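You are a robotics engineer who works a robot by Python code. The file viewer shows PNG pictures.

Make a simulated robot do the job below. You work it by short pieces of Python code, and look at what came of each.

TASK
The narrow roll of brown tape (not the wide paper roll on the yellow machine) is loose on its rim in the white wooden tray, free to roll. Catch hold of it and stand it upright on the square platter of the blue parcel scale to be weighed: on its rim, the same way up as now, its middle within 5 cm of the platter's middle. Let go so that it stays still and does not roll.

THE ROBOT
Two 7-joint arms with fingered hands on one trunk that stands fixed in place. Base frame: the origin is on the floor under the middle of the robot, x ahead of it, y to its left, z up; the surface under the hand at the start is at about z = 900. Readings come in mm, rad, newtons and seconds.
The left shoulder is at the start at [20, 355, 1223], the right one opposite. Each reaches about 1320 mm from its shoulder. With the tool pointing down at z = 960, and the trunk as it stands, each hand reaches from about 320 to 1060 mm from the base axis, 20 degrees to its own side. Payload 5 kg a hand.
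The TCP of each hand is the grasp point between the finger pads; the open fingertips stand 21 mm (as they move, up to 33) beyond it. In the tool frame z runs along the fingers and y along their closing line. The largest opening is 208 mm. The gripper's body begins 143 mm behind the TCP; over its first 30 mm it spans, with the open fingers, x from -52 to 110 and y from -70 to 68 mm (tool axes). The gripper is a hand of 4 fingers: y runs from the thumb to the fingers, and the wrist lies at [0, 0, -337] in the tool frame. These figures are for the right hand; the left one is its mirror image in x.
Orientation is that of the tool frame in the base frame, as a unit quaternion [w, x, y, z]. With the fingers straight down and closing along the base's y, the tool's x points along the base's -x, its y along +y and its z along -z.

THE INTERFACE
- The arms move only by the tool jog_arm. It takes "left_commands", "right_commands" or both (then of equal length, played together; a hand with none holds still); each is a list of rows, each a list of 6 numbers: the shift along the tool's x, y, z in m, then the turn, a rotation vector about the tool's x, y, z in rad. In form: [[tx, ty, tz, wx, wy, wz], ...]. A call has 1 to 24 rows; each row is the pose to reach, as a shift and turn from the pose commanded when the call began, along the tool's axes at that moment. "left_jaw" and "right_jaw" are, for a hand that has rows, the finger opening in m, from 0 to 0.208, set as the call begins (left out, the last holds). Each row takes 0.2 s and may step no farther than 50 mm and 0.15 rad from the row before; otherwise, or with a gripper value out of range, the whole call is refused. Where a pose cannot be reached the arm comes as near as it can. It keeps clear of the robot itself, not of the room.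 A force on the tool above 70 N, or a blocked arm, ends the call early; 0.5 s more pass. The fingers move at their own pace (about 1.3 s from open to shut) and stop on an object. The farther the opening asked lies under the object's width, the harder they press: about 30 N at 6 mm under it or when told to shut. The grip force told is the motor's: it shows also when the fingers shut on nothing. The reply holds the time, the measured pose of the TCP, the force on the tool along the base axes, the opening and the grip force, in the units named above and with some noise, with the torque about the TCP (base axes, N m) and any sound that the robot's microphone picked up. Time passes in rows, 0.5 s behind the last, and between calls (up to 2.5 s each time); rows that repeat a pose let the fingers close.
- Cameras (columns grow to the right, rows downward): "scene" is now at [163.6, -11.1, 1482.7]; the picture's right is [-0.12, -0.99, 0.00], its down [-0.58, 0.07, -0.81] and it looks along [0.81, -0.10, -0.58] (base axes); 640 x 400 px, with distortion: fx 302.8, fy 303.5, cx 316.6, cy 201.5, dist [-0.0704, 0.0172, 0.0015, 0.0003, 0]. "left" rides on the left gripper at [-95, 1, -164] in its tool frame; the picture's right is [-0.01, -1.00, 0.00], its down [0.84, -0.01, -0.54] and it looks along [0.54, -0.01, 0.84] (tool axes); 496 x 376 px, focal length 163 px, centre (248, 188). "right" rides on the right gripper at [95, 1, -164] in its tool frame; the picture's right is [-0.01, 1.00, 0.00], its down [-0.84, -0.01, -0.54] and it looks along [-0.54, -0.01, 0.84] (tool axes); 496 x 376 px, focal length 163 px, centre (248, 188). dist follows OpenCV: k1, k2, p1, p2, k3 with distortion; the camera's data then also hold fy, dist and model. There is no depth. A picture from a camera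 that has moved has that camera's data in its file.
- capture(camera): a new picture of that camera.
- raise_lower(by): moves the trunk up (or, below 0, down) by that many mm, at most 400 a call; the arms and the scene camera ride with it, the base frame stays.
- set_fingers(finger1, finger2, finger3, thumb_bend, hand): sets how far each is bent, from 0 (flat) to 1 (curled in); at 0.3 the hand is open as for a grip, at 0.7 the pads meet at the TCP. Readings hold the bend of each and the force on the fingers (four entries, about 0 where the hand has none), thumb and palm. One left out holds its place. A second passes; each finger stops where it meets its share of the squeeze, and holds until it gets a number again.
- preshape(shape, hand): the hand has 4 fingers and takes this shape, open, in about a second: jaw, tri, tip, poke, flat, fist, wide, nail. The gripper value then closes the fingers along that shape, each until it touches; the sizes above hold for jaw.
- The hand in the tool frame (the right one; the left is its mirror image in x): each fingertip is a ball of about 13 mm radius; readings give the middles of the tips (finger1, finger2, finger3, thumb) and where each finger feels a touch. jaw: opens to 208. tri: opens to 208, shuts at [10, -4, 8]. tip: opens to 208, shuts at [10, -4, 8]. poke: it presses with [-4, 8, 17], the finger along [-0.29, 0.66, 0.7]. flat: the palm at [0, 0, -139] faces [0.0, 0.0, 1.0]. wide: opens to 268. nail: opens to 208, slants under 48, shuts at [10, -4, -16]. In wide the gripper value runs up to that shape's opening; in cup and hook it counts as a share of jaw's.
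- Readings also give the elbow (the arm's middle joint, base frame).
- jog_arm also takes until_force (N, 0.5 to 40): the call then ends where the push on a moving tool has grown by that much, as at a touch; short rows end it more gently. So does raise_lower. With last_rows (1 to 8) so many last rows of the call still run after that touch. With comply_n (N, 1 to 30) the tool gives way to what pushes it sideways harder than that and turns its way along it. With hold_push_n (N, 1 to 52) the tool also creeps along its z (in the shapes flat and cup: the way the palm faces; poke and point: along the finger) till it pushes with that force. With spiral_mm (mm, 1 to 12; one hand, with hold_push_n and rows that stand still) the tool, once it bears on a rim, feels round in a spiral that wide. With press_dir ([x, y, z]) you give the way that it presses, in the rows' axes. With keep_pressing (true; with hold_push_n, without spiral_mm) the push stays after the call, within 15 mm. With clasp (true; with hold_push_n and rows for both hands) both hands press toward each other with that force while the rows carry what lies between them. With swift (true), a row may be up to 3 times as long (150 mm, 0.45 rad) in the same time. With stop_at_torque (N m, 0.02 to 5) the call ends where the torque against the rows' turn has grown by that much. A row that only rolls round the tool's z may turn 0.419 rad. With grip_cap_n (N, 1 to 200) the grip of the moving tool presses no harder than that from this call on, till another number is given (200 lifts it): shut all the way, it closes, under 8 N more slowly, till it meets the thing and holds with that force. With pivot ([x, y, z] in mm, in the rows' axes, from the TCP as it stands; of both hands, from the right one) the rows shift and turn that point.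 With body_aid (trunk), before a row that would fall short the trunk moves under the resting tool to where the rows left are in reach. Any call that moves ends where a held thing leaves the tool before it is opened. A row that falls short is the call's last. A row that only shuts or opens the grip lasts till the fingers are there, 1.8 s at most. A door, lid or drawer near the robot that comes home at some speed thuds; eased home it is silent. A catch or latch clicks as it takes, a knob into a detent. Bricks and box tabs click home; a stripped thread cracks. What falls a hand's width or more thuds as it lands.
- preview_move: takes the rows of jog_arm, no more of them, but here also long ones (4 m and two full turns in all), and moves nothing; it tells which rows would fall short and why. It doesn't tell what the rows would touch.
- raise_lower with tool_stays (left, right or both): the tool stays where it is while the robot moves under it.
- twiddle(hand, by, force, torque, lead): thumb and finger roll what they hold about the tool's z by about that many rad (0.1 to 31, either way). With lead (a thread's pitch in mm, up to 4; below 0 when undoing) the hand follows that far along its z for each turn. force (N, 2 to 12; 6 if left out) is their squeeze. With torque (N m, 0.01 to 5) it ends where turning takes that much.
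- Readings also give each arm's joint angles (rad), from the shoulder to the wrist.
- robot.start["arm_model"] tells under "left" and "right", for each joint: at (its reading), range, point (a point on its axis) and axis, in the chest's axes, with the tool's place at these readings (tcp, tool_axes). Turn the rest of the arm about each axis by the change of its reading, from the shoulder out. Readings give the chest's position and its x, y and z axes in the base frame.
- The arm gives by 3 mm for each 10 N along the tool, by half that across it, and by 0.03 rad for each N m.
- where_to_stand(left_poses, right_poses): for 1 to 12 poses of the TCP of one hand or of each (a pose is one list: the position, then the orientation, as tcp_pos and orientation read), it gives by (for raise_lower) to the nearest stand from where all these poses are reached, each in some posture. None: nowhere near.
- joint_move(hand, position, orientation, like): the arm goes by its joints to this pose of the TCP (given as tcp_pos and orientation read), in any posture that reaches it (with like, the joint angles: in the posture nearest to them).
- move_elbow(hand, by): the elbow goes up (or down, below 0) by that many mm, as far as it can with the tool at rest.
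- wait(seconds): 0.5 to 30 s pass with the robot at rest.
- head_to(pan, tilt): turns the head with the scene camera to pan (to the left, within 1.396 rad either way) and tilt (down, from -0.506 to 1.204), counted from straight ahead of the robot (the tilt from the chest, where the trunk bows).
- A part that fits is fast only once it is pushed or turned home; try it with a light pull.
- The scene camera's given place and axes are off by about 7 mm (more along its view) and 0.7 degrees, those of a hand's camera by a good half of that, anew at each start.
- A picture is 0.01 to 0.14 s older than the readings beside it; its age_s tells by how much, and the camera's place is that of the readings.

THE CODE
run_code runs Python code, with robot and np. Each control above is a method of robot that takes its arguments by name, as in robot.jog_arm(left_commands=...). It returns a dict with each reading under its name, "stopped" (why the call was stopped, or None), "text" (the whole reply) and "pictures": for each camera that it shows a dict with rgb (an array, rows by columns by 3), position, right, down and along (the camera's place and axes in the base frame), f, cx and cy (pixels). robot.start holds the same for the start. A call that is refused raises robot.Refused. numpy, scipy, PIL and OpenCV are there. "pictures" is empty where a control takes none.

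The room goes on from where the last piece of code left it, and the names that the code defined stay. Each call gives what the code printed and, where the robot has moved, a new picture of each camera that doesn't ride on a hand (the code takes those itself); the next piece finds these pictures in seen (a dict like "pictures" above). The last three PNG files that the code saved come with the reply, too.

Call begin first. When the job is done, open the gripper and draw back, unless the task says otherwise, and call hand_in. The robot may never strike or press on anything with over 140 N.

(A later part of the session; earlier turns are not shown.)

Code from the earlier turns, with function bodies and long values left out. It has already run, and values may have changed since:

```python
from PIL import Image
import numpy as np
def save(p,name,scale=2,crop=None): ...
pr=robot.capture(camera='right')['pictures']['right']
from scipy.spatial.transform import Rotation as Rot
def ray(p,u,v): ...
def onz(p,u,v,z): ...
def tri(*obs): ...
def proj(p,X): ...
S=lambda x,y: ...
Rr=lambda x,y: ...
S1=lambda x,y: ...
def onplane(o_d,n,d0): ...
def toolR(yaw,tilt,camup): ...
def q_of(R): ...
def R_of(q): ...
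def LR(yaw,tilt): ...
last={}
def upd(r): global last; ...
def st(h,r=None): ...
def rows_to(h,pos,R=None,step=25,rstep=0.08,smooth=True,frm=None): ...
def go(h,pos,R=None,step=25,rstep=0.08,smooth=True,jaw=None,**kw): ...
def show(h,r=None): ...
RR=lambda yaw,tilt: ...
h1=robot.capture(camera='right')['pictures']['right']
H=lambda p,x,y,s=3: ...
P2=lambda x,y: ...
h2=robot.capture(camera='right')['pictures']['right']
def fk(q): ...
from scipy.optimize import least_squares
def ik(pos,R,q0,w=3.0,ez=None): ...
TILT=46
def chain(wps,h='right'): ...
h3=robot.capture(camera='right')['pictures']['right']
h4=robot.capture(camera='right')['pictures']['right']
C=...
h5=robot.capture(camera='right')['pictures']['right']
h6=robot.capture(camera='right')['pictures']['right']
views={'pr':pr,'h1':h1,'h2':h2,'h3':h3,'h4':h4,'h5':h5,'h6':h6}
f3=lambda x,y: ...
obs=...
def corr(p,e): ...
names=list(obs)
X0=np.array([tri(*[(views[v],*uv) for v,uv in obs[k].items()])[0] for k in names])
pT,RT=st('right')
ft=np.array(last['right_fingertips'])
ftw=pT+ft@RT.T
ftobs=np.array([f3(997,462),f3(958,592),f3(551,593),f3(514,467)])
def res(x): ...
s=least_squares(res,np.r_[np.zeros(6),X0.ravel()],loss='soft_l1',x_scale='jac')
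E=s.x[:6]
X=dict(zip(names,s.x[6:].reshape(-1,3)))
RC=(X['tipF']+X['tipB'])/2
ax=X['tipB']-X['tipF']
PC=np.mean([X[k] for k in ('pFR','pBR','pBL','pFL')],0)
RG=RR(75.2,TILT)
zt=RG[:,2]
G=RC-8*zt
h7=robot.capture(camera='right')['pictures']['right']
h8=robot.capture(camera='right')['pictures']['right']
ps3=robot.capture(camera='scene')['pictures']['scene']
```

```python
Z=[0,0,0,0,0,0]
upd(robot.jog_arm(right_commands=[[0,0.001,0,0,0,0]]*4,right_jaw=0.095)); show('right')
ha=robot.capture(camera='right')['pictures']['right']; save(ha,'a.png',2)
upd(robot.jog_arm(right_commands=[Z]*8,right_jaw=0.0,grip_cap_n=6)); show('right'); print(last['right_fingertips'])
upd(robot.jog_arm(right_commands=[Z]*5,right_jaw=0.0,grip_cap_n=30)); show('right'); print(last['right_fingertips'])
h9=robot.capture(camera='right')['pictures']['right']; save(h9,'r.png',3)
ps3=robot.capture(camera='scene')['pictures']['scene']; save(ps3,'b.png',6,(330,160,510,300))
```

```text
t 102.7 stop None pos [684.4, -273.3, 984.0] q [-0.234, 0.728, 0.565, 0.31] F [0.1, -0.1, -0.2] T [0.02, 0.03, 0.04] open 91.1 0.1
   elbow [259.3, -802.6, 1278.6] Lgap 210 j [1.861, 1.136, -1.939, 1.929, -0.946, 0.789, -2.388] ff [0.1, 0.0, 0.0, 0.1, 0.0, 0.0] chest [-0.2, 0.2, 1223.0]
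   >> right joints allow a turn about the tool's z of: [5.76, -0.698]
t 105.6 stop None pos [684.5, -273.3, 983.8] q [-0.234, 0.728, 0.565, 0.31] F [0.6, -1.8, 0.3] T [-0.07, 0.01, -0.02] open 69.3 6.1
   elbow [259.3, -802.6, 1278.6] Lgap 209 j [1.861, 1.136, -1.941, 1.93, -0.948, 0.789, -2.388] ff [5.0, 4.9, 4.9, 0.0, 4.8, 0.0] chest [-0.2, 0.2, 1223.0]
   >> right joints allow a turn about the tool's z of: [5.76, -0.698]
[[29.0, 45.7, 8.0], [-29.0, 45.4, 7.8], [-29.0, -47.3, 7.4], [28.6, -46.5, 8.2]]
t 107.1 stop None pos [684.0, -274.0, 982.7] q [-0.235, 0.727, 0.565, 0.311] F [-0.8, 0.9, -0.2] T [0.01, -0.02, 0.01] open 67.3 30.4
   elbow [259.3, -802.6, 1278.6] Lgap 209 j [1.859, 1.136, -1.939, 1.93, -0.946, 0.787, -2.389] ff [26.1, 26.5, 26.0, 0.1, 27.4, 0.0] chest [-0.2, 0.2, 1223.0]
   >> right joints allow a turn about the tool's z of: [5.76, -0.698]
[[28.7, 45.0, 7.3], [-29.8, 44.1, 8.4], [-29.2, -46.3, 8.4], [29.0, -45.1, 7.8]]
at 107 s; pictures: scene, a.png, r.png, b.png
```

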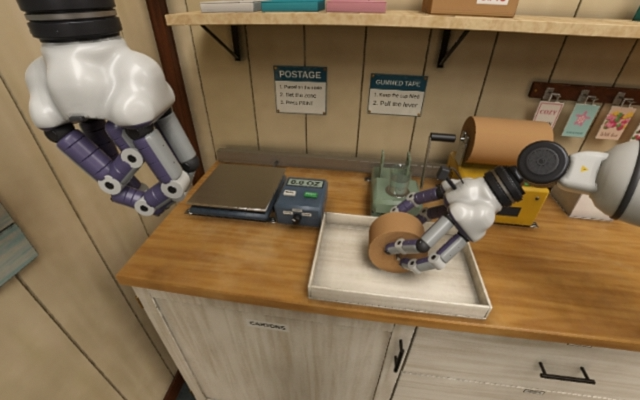

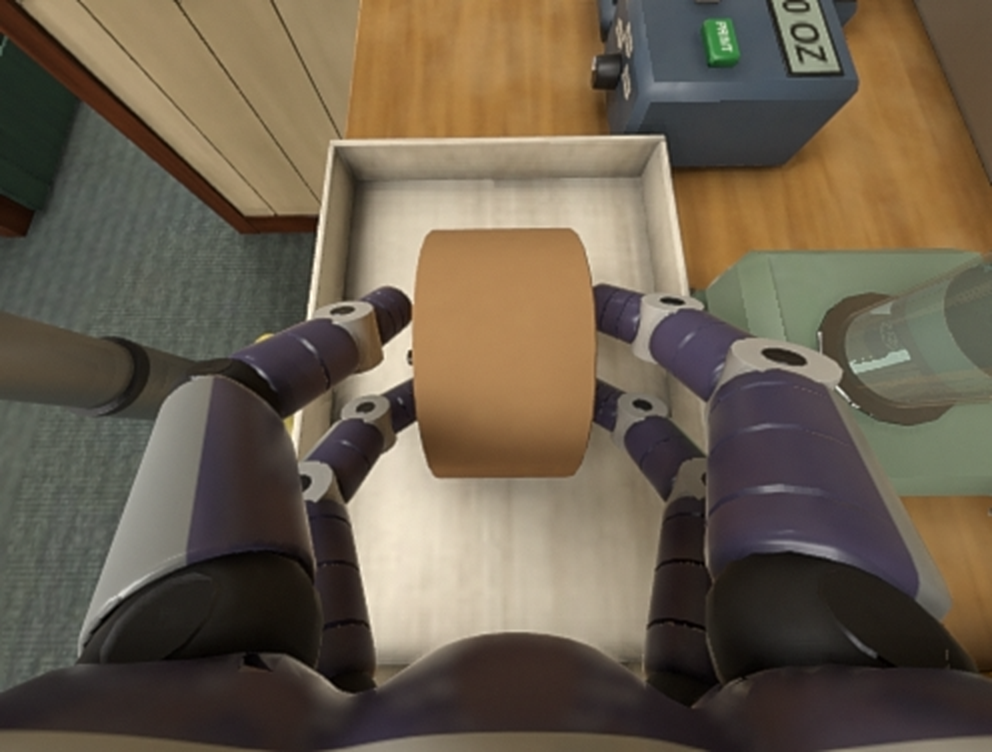

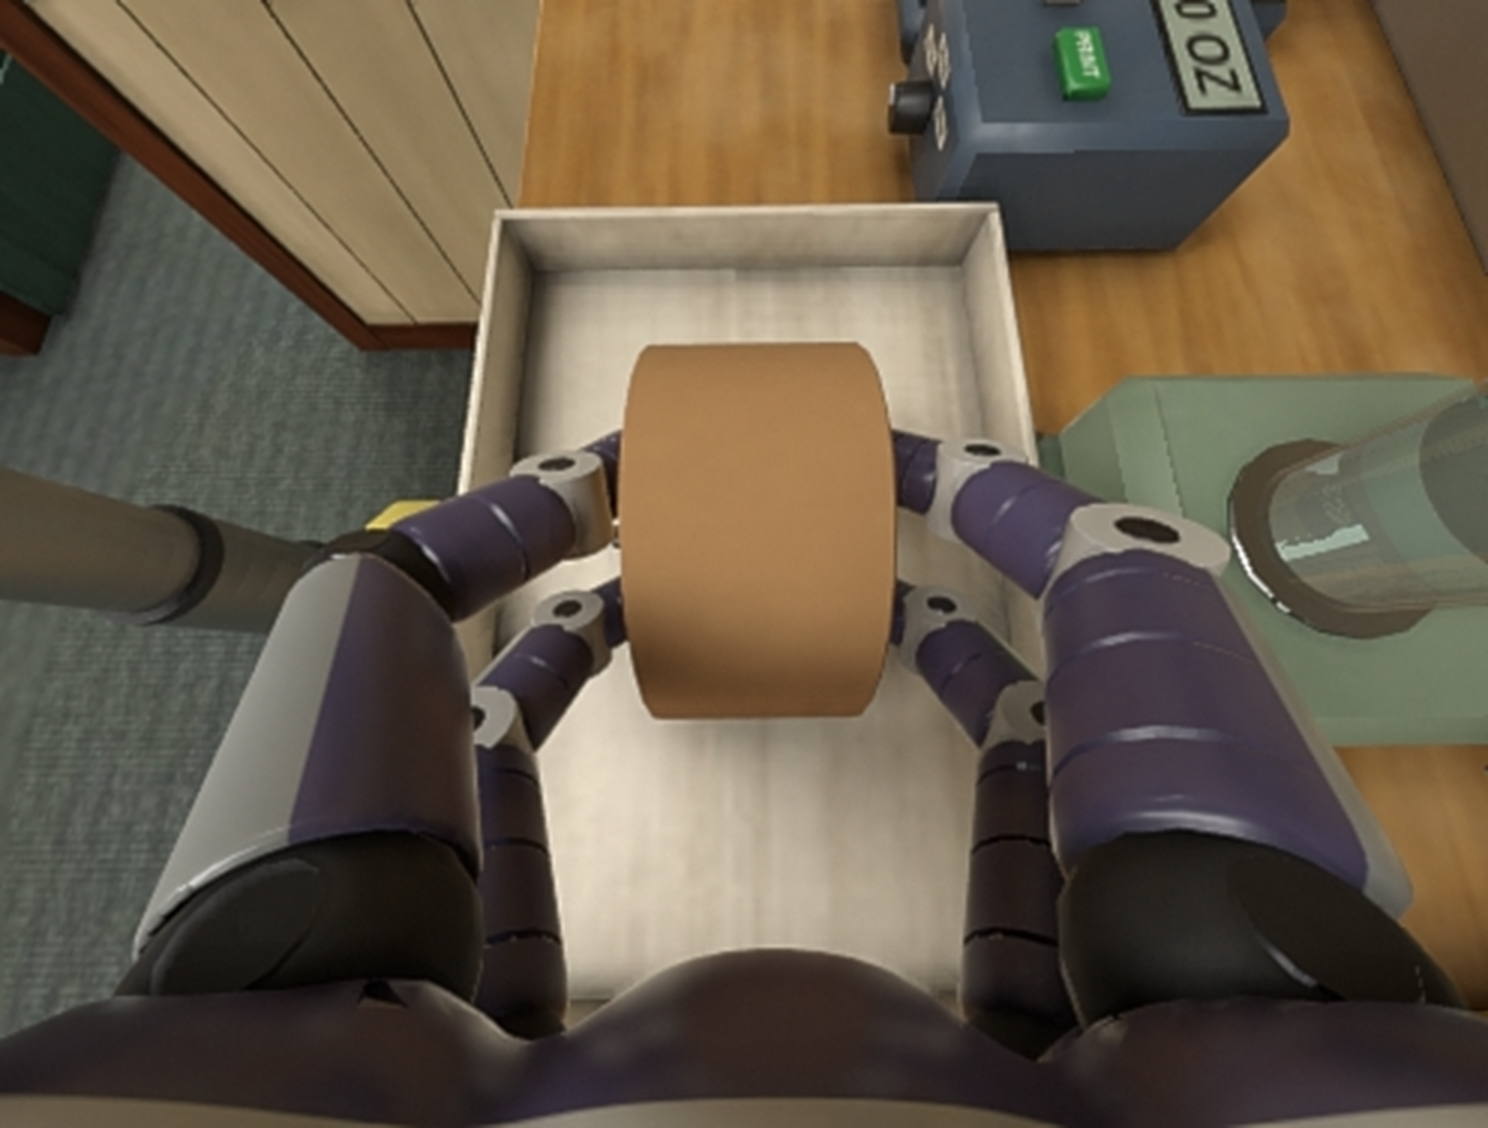

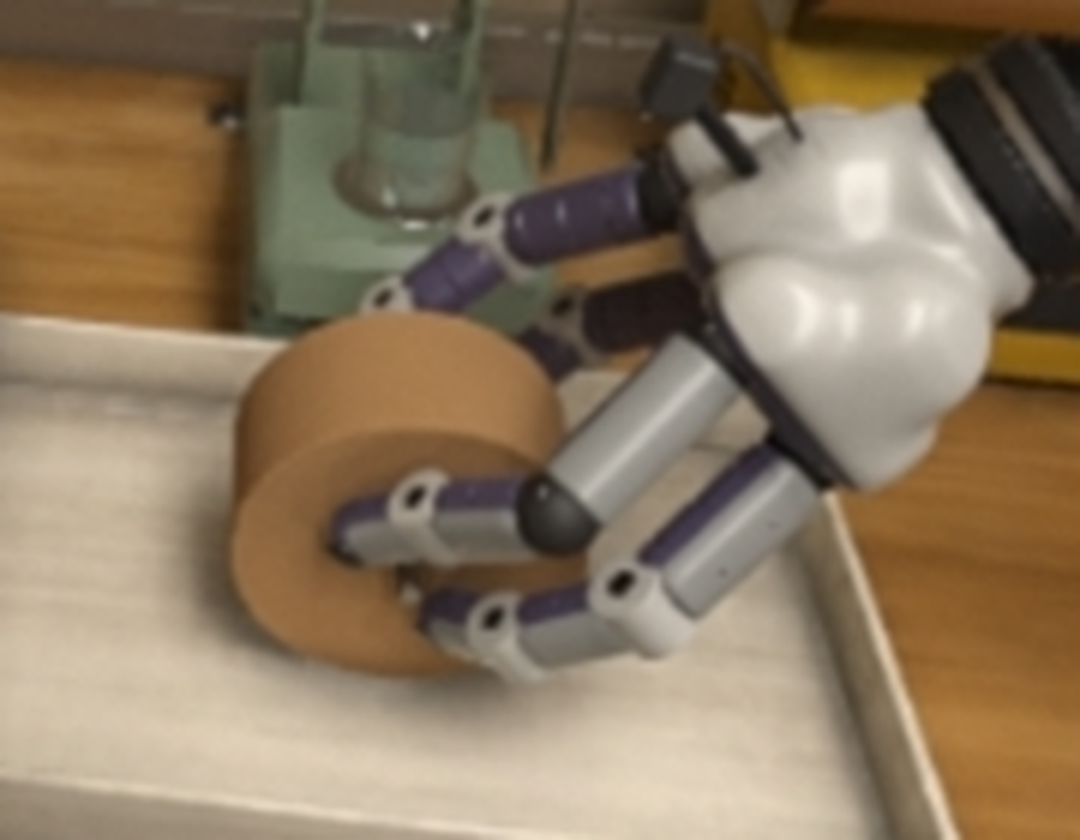

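```python
upd(robot.wait(seconds=1)); show('right'); pG,RGm=st('right'); F0=np.array(last['right_ft_force'])
go('right',pG+[0,0,25],step=5)
upd(robot.wait(seconds=1)); show('right')
if last['right_opening']>60 and last['right_grip_force']>20:
    go('right',[684,-274,1110],RG,step=15)
    upd(robot.wait(seconds=1)); show('right')
h10=robot.capture(camera='right')['pictures']['right']; save(h10,'r.png',3)
```

```text
t 108.1 stop None pos [684.0, -274.0, 982.7] q [-0.235, 0.727, 0.565, 0.311] F [-0.6, 0.7, -0.3] T [0.02, -0.03, 0.01] open 67.3 30.2
   elbow [259.3, -802.6, 1278.6] Lgap 209 j [1.859, 1.136, -1.939, 1.93, -0.946, 0.787, -2.389] ff [26.1, 26.5, 26.1, 0.1, 27.5, 0.1] chest [-0.1, 0.2, 1223.0]
t 110.2 stop None pos [684.4, -273.1, 1007.4] q [-0.234, 0.728, 0.565, 0.31] F [0.0, 0.1, -6.7] T [-0.03, 0.05, 0.01] open 67.3 29.8
   elbow [257.8, -801.1, 1290.2] Lgap 207 j [1.894, 1.136, -1.932, 1.93, -0.935, 0.819, -2.368] ff [26.3, 26.7, 25.9, 0.1, 27.0, 0.0] chest [-0.0, 0.5, 1225.3]
   >> right joints allow a turn about the tool's z of: [5.76, -0.698]
t 111.2 stop None pos [684.4, -273.1, 1007.1] q [-0.234, 0.728, 0.565, 0.31] F [-0.4, -0.2, -8.1] T [-0.05, -0.01, -0.02] open 67.3 30.7
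   elbow [255.6, -804.6, 1288.1] Lgap 211 j [1.894, 1.136, -1.932, 1.93, -0.935, 0.819, -2.368] ff [26.3, 26.7, 25.9, 0.0, 27.0, 0.1] chest [0.1, 0.5, 1225.3]
t 114.1 stop None pos [685.2, -274.0, 1110.4] q [-0.24, 0.731, 0.558, 0.31] F [-0.6, -0.7, -8.8] T [0.06, -0.04, 0.0] open 67.3 29.7
   elbow [253.8, -801.6, 1319.7] Lgap 208 j [2.019, 1.126, -1.881, 1.895, -0.86, 0.944, -2.292] ff [26.2, 26.7, 25.9, 0.1, 26.9, 0.1] chest [-1.0, 0.0, 1223.6]
   >> right joints allow a turn about the tool's z of: [5.585, -0.698]
t 115.1 stop None pos [684.8, -273.7, 1110.6] q [-0.239, 0.731, 0.56, 0.309] F [-0.1, 0.1, -8.0] T [-0.01, 0.04, 0.01] open 67.3 29.8
   elbow [252.5, -800.7, 1321.3] Lgap 208 j [2.019, 1.126, -1.881, 1.895, -0.862, 0.948, -2.293] ff [26.3, 26.7, 26.0, 0.0, 26.9, 0.0] chest [-1.0, 0.2, 1223.6]
at 115 s; pictures: scene, r.png
```

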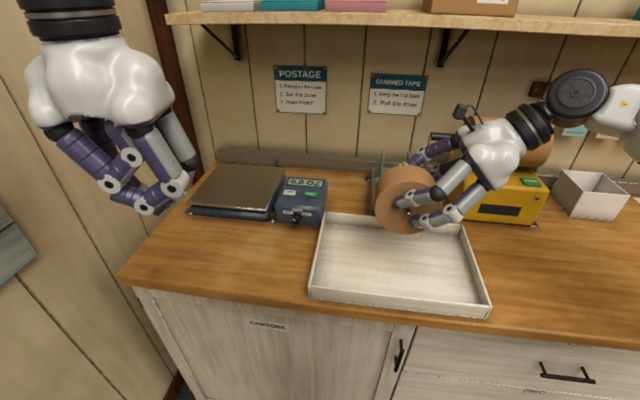

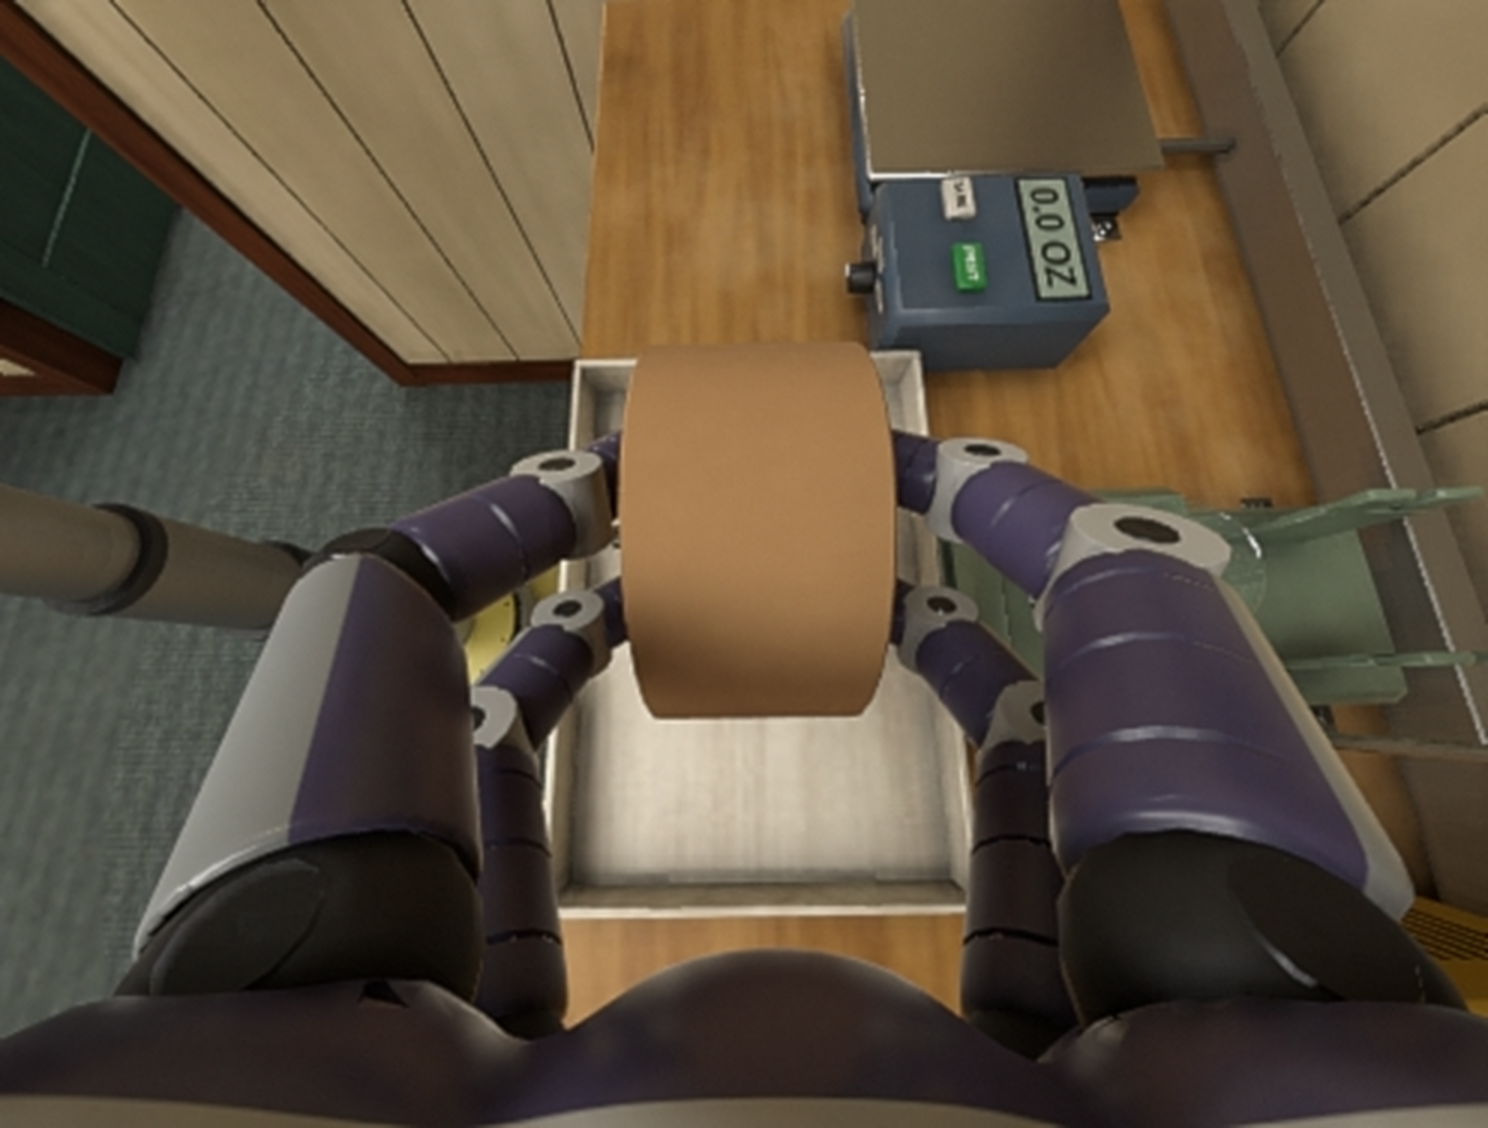

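```python
Rz=lambda a: Rot.from_euler('z',a,degrees=True).as_matrix()
RP=Rz(-27)@RGm
tp=np.array([1043,158,0])-8*RP[:,2]; tp[2]=1065; print(tp)
print(robot.preview_move(right_commands=chain([([800,-120,1125],Rz(-14)@RGm),([950,45,1115],Rz(-24)@RGm),(tp,RP),(tp-[0,0,60],RP)]))['text'])
for p_,R_ in [([800,-120,1125],Rz(-14)@RGm),([950,45,1115],Rz(-24)@RGm),(tp+[0,0,25],RP),(tp,RP)]:
    go('right',p_,R_,step=15)
    if last['stopped'] or last['right_opening']<60: break
upd(robot.wait(seconds=1)); show('right')
h11=robot.capture(camera='right')['pictures']['right']; save(h11,'r.png',3)
ps4=robot.capture(camera='scene')['pictures']['scene']; save(ps4,'b.png',6,(170,100,350,240))
```

```text
[1039.15107799  153.73600209 1065.        ]
every row is in reach
right fingertips at the last pose, as now bent (base frame): [[1089.0, 143.0, 1022.0], [1062.0, 113.0, 980.0], [994.0, 173.0, 980.0], [1021.0, 203.0, 1021.0]]
t 119.6 stop None pos [799.2, -122.6, 1125.4] q [-0.197, 0.788, 0.473, 0.34] F [-0.2, -0.3, -8.4] T [-0.06, 0.09, 0.02] open 67.3 29.6
   elbow [368.0, -686.3, 1395.6] Lgap 208 j [2.072, 0.771, -1.974, 1.778, -1.058, 0.67, -1.827] ff [26.2, 26.7, 26.0, 0.0, 26.9, 0.1] chest [-0.9, 0.3, 1224.1]
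   >> right joints allow a turn about the tool's z of: [5.411, -1.222]
t 124.7 stop None pos [950.4, 45.8, 1113.7] q [-0.165, 0.829, 0.402, 0.352] F [-0.9, 0.5, -8.2] T [-0.05, 0.05, 0.02] open 67.3 30.4
   elbow [476.0, -480.1, 1415.8] Lgap 208 j [2.0, 0.314, -2.014, 1.333, -1.094, 0.597, -1.59] ff [26.2, 26.6, 26.1, 0.0, 26.8, 0.0] chest [-0.8, 0.3, 1223.6]
   >> right joints allow a turn about the tool's z of: [5.236, -1.396]
t 128.3 stop None pos [1039.4, 152.8, 1089.5] q [-0.154, 0.84, 0.38, 0.355] F [0.0, 0.8, -7.3] T [-0.07, 0.02, -0.02] open 67.3 29.6
   elbow [513.9, -324.9, 1345.2] Lgap 208 j [1.843, 0.01, -1.939, 0.845, -1.052, 0.696, -1.689] ff [26.1, 26.6, 26.1, 0.1, 26.7, 0.0] chest [-0.8, 0.4, 1223.4]
   >> right joints allow a turn about the tool's z of: [5.061, -1.396]
t 129.4 stop None pos [1039.7, 155.2, 1064.5] q [-0.158, 0.839, 0.378, 0.358] F [-0.2, -0.2, -9.3] T [-0.03, 0.0, 0.0] open 67.3 30.3
   elbow [517.0, -327.4, 1336.0] Lgap 209 j [1.824, 0.016, -1.958, 0.864, -1.052, 0.656, -1.684] ff [26.2, 26.5, 26.0, 0.0, 26.7, 0.1] chest [-0.8, 0.4, 1223.8]
   >> right joints allow a turn about the tool's z of: [5.061, -1.396]
t 130.4 stop None pos [1039.7, 154.9, 1064.3] q [-0.157, 0.84, 0.378, 0.357] F [-0.9, -0.1, -7.7] T [-0.05, 0.05, 0.05] open 67.0 29.6
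   elbow [517.1, -329.7, 1336.0] Lgap 206 j [1.822, 0.016, -1.958, 0.862, -1.052, 0.658, -1.686] ff [25.8, 26.7, 26.7, 0.0, 25.9, 0.0] chest [-0.8, 0.4, 1223.8]
at 130 s; pictures: scene, r.png, b.png
```

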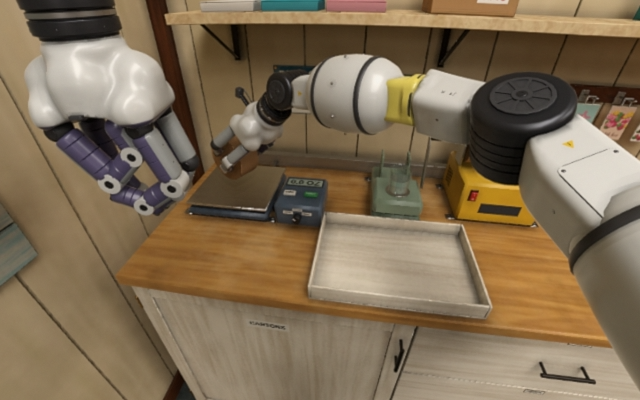

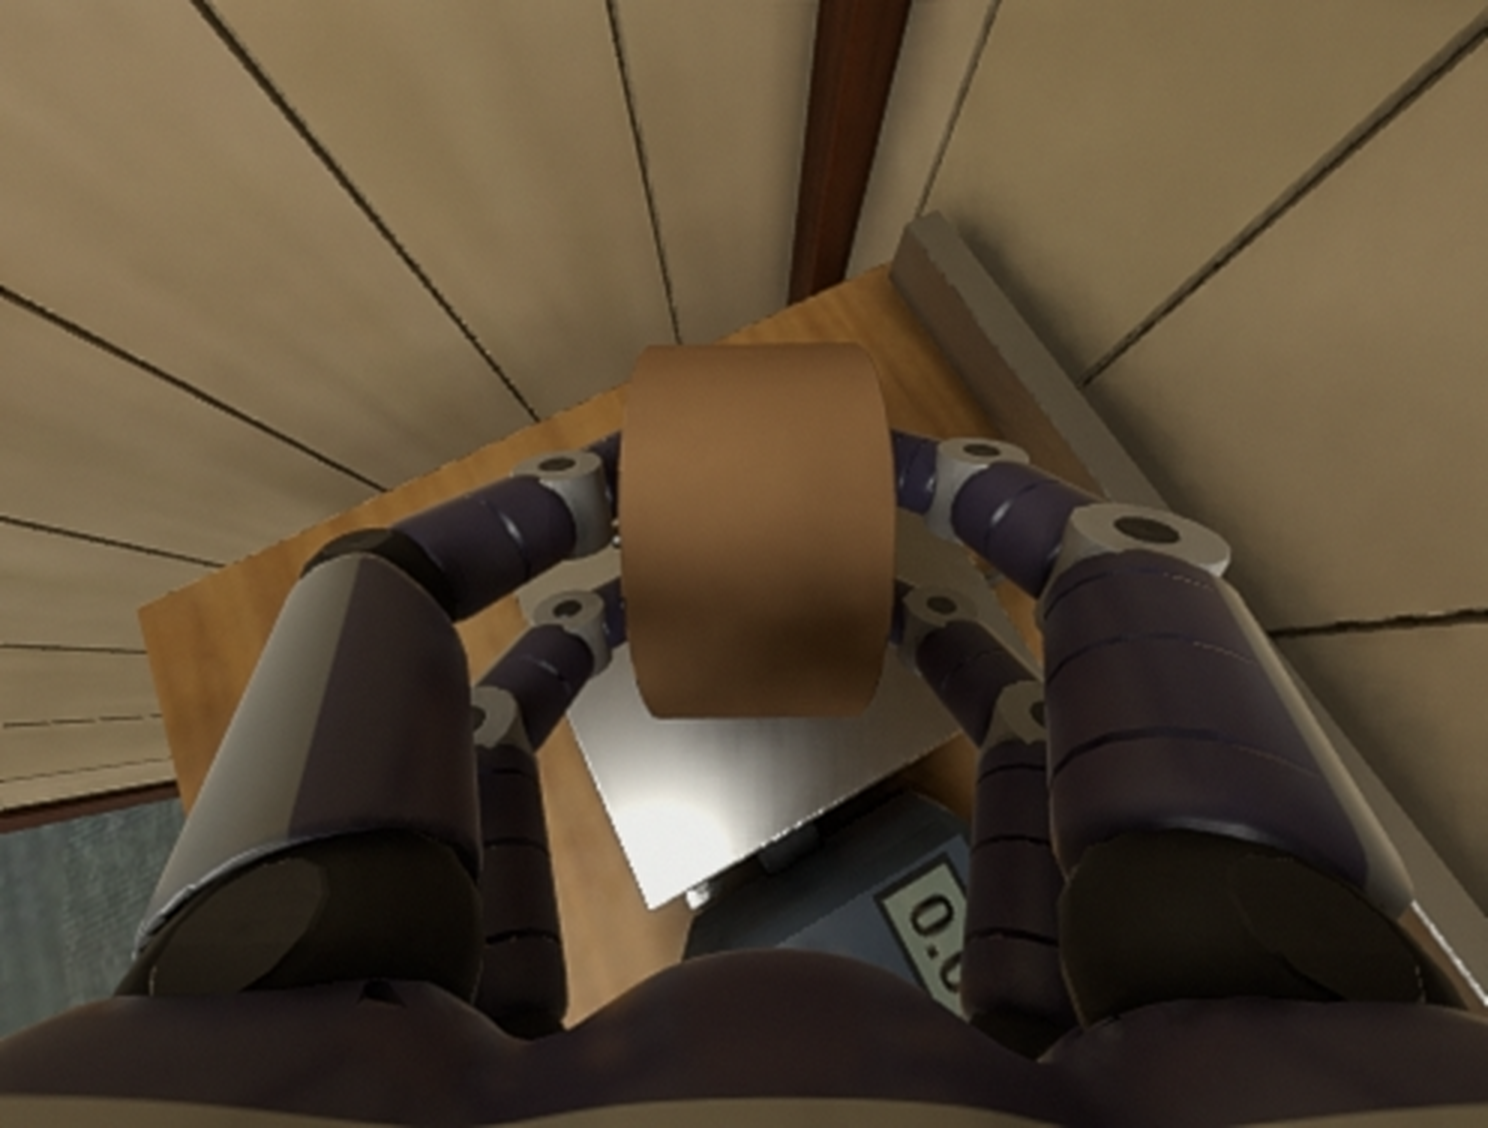

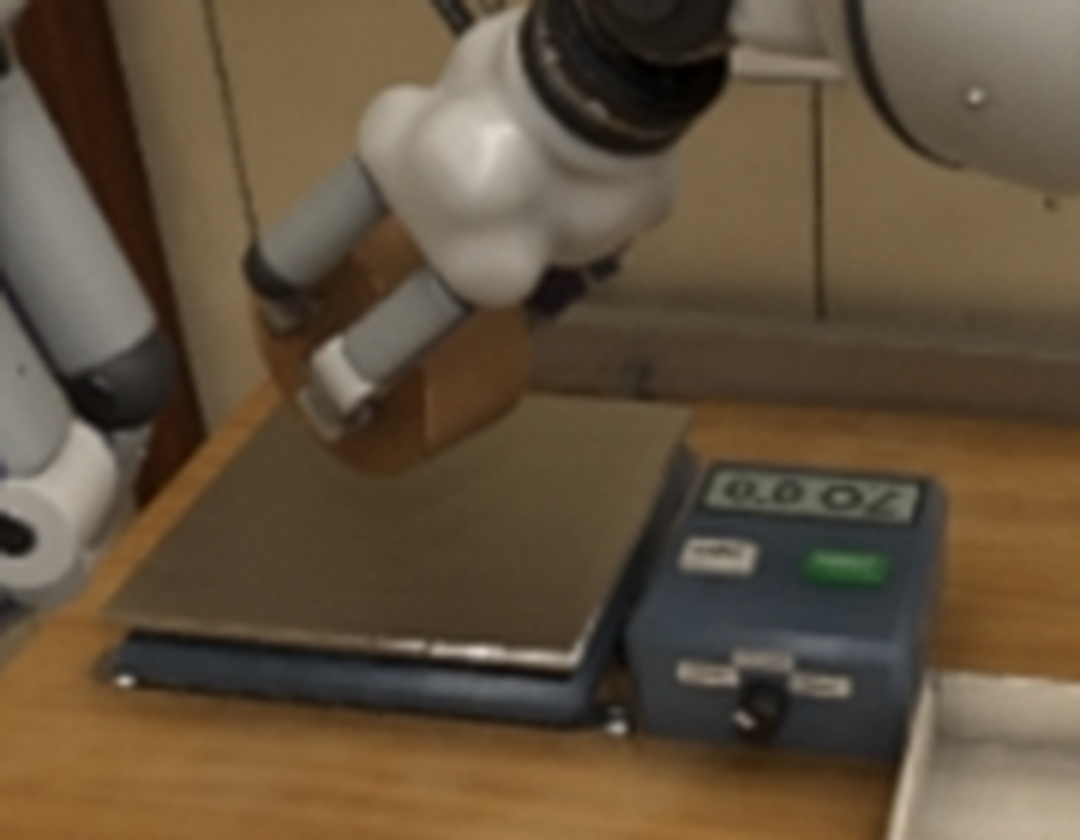

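```python
def shift(d,n,**kw):
    _,R0=st('right'); v=R0.T@np.array(d,float)/1000
    rows=[list(map(float,np.r_[v*(k+1)/n,0,0,0])) for k in range(n)]
    upd(robot.jog_arm(right_commands=rows,**kw)); show('right')
shift([0,0,-26],10,until_force=4)
if not last['stopped']: shift([0,0,-24],24,until_force=4)
upd(robot.wait(seconds=1.5)); show('right')
print('axis tilt deg',np.degrees(np.arcsin(st('right')[1][2,1])),np.degrees(np.arcsin(RGm[2,1])))
ps4=robot.capture(camera='scene')['pictures']['scene']; save(ps4,'b.png',6,(170,100,350,240))
```

```text
t 132.9 stop None pos [1038.6, 153.8, 1039.2] q [-0.157, 0.839, 0.378, 0.358] F [0.1, 0.4, -7.0] T [0.0, 0.02, -0.01] open 67.0 29.9
   elbow [519.5, -330.3, 1325.9] Lgap 206 j [1.799, 0.019, -1.969, 0.876, -1.07, 0.628, -1.676] ff [25.8, 26.7, 26.6, 0.0, 25.9, 0.0] chest [-0.9, 0.4, 1223.8]
   >> right joints allow a turn about the tool's z of: [5.061, -1.396]
t 136.3 stop stopped in row 14 (right hand): the force on the tool changed by as much as was asked; the commanded pose now lies on the row's line, as far along as the tool got pos [1039.2, 155.4, 1029.0] q [-0.156, 0.84, 0.378, 0.357] F [-0.8, -1.9, -5.2] T [-0.1, 0.03, 0.0] open 67.0 29.8
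   elbow [522.1, -329.0, 1317.2] Lgap 206 j [1.789, 0.019, -1.972, 0.878, -1.079, 0.618, -1.674] ff [25.8, 27.1, 27.2, 0.1, 26.0, 0.0] chest [-1.0, 0.4, 1223.8]
   >> right joints allow a turn about the tool's z of: [5.061, -1.396]
   >> stopped in row 14 (right hand): the force on the tool changed by as much as was asked; the commanded pose now lies on the row's line, as far along as the tool got
t 137.8 stop None pos [1039.3, 155.6, 1029.1] q [-0.156, 0.84, 0.378, 0.356] F [-0.5, -0.8, -5.2] T [-0.1, -0.02, -0.01] open 67.0 30.4
   elbow [518.4, -330.6, 1318.5] Lgap 206 j [1.789, 0.017, -1.972, 0.878, -1.079, 0.62, -1.674] ff [25.8, 27.1, 27.1, 0.0, 25.9, 0.0] chest [-1.0, 0.3, 1223.8]
axis tilt deg 0.4044619590594333 0.5582371929386197
at 138 s; pictures: scene, b.png
```

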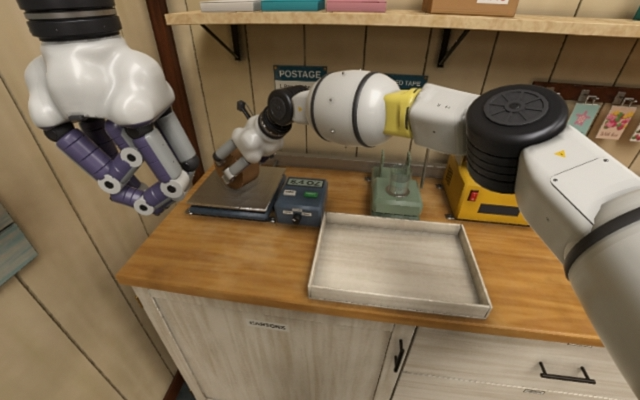

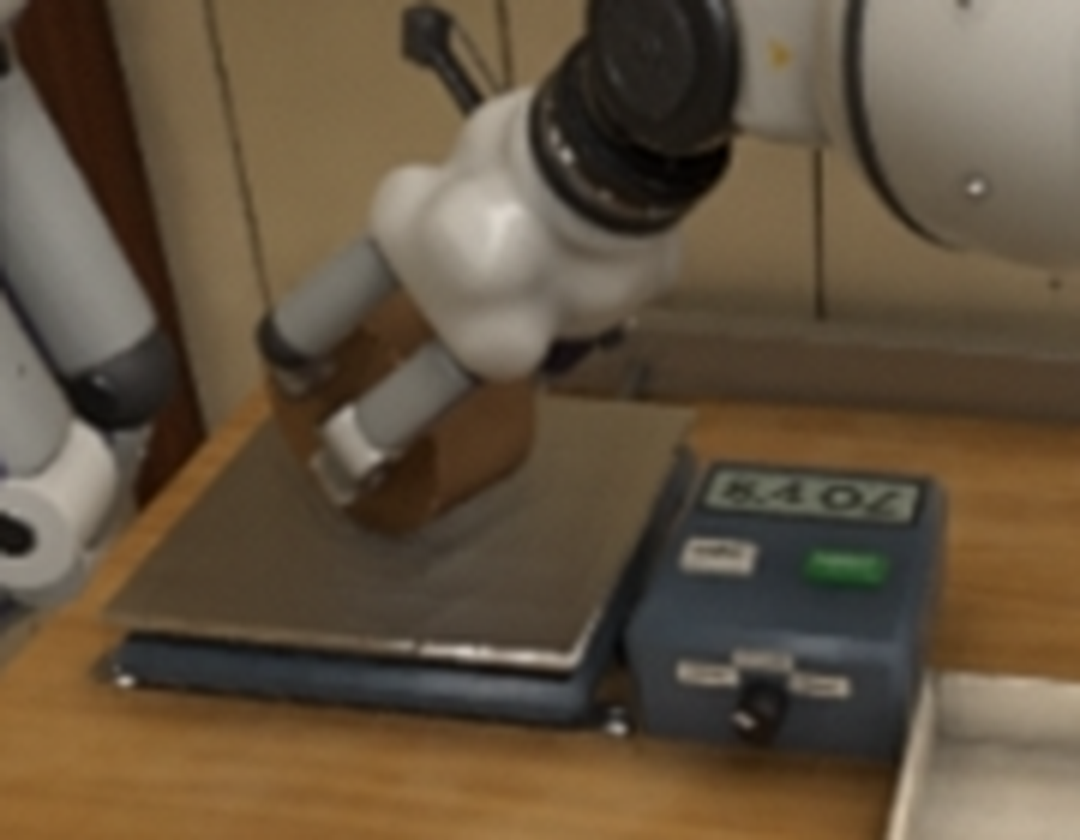

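```python
for i in range(8):
    F=np.array(last['right_ft_force'])
    if F[2]>-0.7: break
    _,R0=st('right'); v=R0.T@np.array([0,0,-0.6])/1000
    robot.jog_arm(right_commands=[list(map(float,np.r_[v,0,0,0]))]*2)
    upd(robot.wait(seconds=1.0)); print(last['right_tcp_pos'],last['right_ft_force'],last['right_torque'])
ps4=robot.capture(camera='scene')['pictures']['scene']; save(ps4,'b.png',6,(170,100,350,240))
h12=robot.capture(camera='right')['pictures']['right']; save(h12,'r.png',2)
```

```text
[1040.4, 154.6, 1028.5] [0.7, 0.0, -4.6] [0.0, -0.03, -0.02]
[1040.6, 154.5, 1028.1] [-1.2, 0.0, -3.1] [-0.02, -0.03, 0.0]
[1040.3, 154.4, 1026.6] [-2.0, 0.5, -1.6] [-0.01, -0.04, 0.01]
[1040.4, 154.7, 1026.9] [-1.6, 0.9, -3.1] [0.01, -0.02, -0.01]
[1039.9, 154.7, 1026.6] [1.1, -0.4, -1.4] [0.04, -0.06, 0.01]
[1040.1, 154.7, 1026.4] [0.4, 0.2, 0.7] [0.02, -0.04, -0.02]
at 149 s; pictures: scene, b.png, r.png
```

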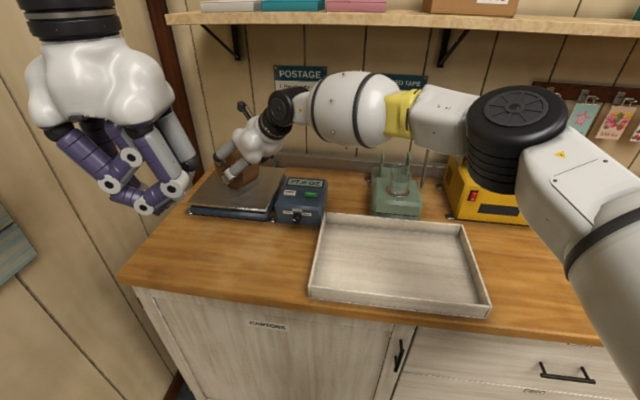

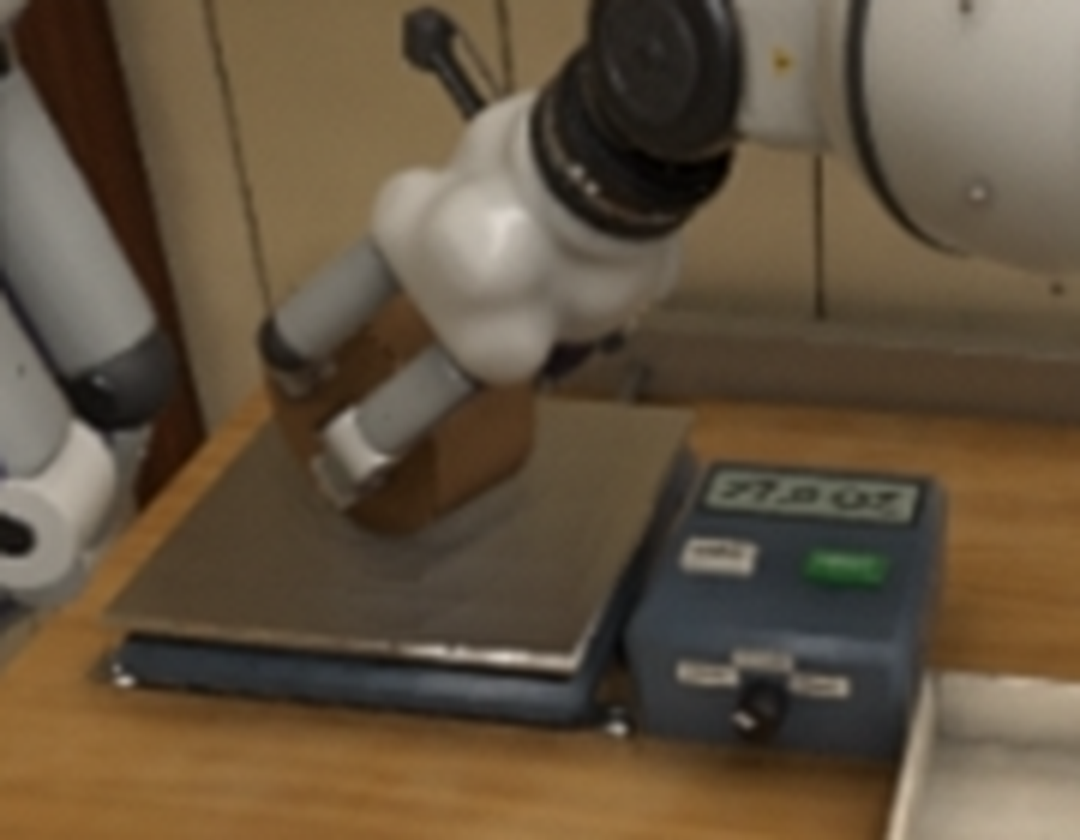

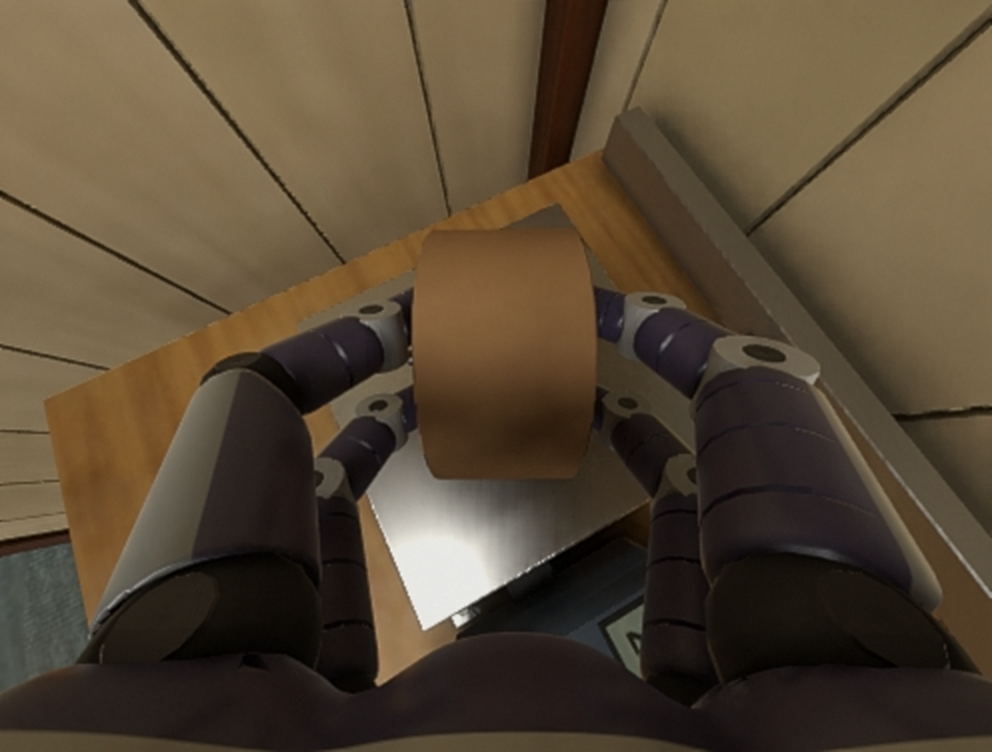

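```python
for cap in (15,6,2):
    upd(robot.jog_arm(right_commands=[Z]*4,right_jaw=0.0,grip_cap_n=cap)); print(cap,last['right_opening'],last['right_grip_force'],last['right_finger forces'],last['right_ft_force'],last['right_torque'],last['stopped'])
def edge(p):
    a=p['rgb'].astype(float)[:,232:258].mean(1); g=a[:,0]-a[:,2]; l=a.sum(1)
    d=np.diff(l[215:265]); i=int(np.argmax(np.abs(d))); w=np.abs(d[max(i-2,0):i+3]); 
    return round(215+float((np.arange(max(i-2,0),max(i-2,0)+len(w))*w).sum()/w.sum()),2)
ims=[robot.capture(camera='right')['pictures']['right']]; print(edge(ims[0]))
upd(robot.jog_arm(right_commands=[Z]*3,right_jaw=0.082)); show('right')
for i in range(5):
    p_=robot.capture(camera='right')['pictures']['right']; ims.append(p_); print(last['clock'],edge(p_),last['right_finger forces'],last['right_opening'])
    upd(robot.wait(seconds=0.7))
c=[i['rgb'][90:290,150:350] for i in ims]
m=np.vstack([np.hstack(c[:3]),np.hstack(c[3:])]); Image.fromarray(m).resize((1500,1000),Image.LANCZOS).save('m.png')
```

```text
15 67.7 15.4 [14.8, 15.2, 15.5, 0.1, 13.4, 0.1] [0.5, -0.1, -0.8] [-0.03, 0.01, -0.02] None
6 68.0 6.3 [5.8, 5.8, 6.0, 0.1, 5.1, 0.0] [0.7, -0.4, 0.1] [0.01, -0.01, 0.03] None
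2 69.0 2.1 [1.9, 2.0, 2.0, 0.0, 1.5, 0.0] [0.5, 0.8, 0.5] [-0.06, 0.0, 0.01] None
238.35
t 155.3 stop None pos [1039.5, 155.4, 1027.5] q [-0.157, 0.84, 0.378, 0.358] F [1.1, 0.4, -0.2] T [0.0, 0.03, -0.02] open 81.2 0.1
   elbow [520.5, -332.1, 1317.6] Lgap 206 j [1.787, 0.019, -1.97, 0.88, -1.08, 0.616, -1.672] ff [0.0, 0.0, 0.0, 0.1, 0.1, 0.1] chest [-1.3, 0.3, 1223.8]
   >> right joints allow a turn about the tool's z of: [5.061, -1.396]
155.3 238.33 [0.0, 0.0, 0.0, 0.1, 0.1, 0.1] 81.2
156.0 238.34 [0.0, 0.1, 0.0, 0.1, 0.0, 0.1] 81.2
156.7 238.3 [0.0, 0.0, 0.0, 0.1, 0.0, 0.1] 81.2
157.4 238.32 [0.1, 0.1, 0.0, 0.1, 0.0, 0.0] 81.2
158.1 238.37 [0.0, 0.0, 0.1, 0.1, 0.1, 0.0] 81.2
at 159 s; pictures: scene, m.png
```

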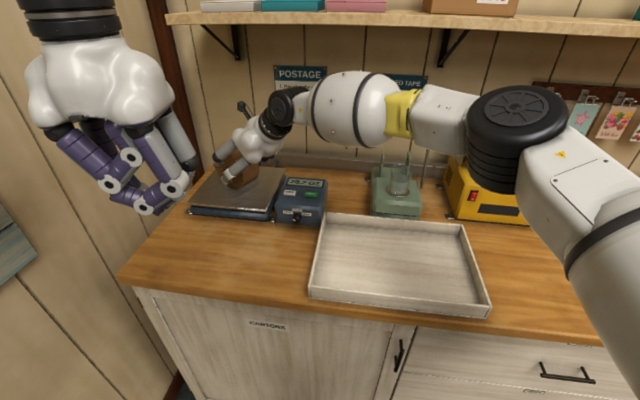

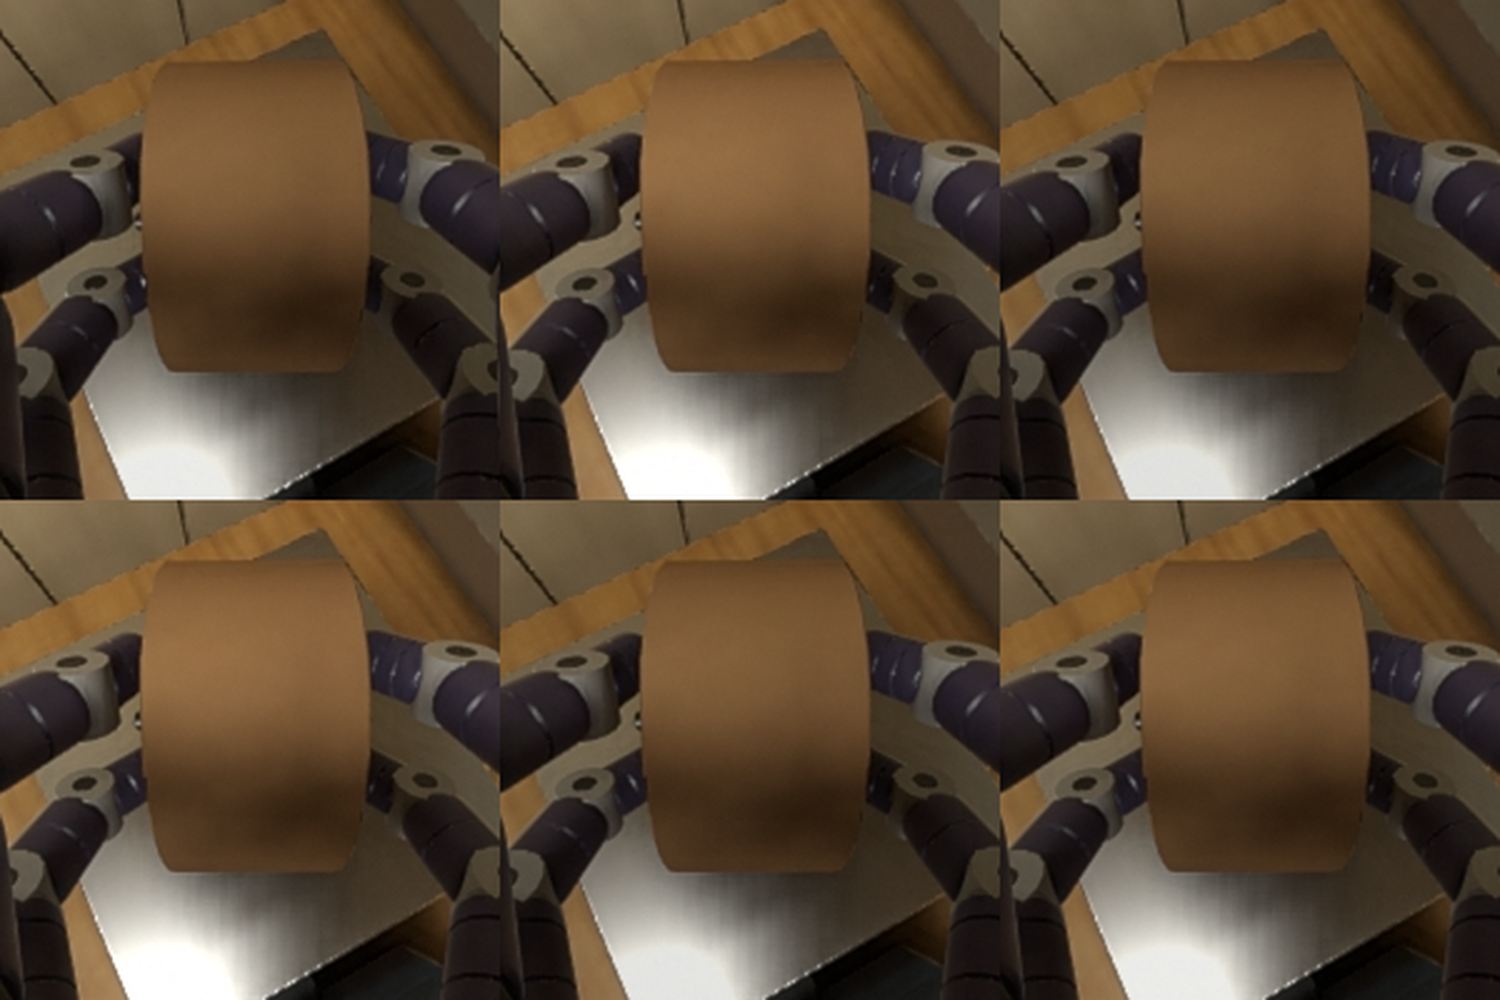

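```python
upd(robot.jog_arm(right_commands=[Z]*4,right_jaw=0.15)); show('right')
e0=edge(robot.capture(camera='right')['pictures']['right'])
upd(robot.wait(seconds=10)); h13=robot.capture(camera='right')['pictures']['right']; e1=edge(h13); print(e0,e1); save(h13,'a.png',2)
if abs(e1-e0)<1:
    p_,R_=st('right')
    go('right',p_-130*R_[:,2],step=12)
    upd(robot.wait(seconds=0.5))
    h14=robot.capture(camera='right')['pictures']['right']; save(h14,'r.png',3)
```

```text
t 160.9 stop None pos [1039.6, 155.4, 1027.5] q [-0.157, 0.84, 0.378, 0.358] F [-0.2, 0.7, 0.2] T [0.01, -0.02, 0.01] open 147.6 0.0
   elbow [520.5, -332.1, 1317.6] Lgap 206 j [1.787, 0.019, -1.97, 0.88, -1.08, 0.616, -1.672] ff [0.1, 0.0, 0.0, 0.0, 0.0, 0.0] chest [-1.3, 0.3, 1223.8]
   >> right joints allow a turn about the tool's z of: [5.061, -1.396]
238.37 238.33
t 174.8 stop None pos [976.2, 85.5, 1115.6] q [-0.157, 0.84, 0.378, 0.358] F [0.4, 0.4, 0.1] T [-0.02, 0.01, 0.0] open 147.6 0.2
   elbow [490.4, -429.0, 1412.1] Lgap 206 j [1.984, 0.215, -2.023, 1.223, -1.107, 0.597, -1.52] ff [0.0, 0.0, 0.1, 0.0, 0.0, 0.0] chest [-1.3, 0.3, 1223.5]
   >> right joints allow a turn about the tool's z of: [5.061, -1.571]
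at 175 s; pictures: scene, a.png, r.png
```

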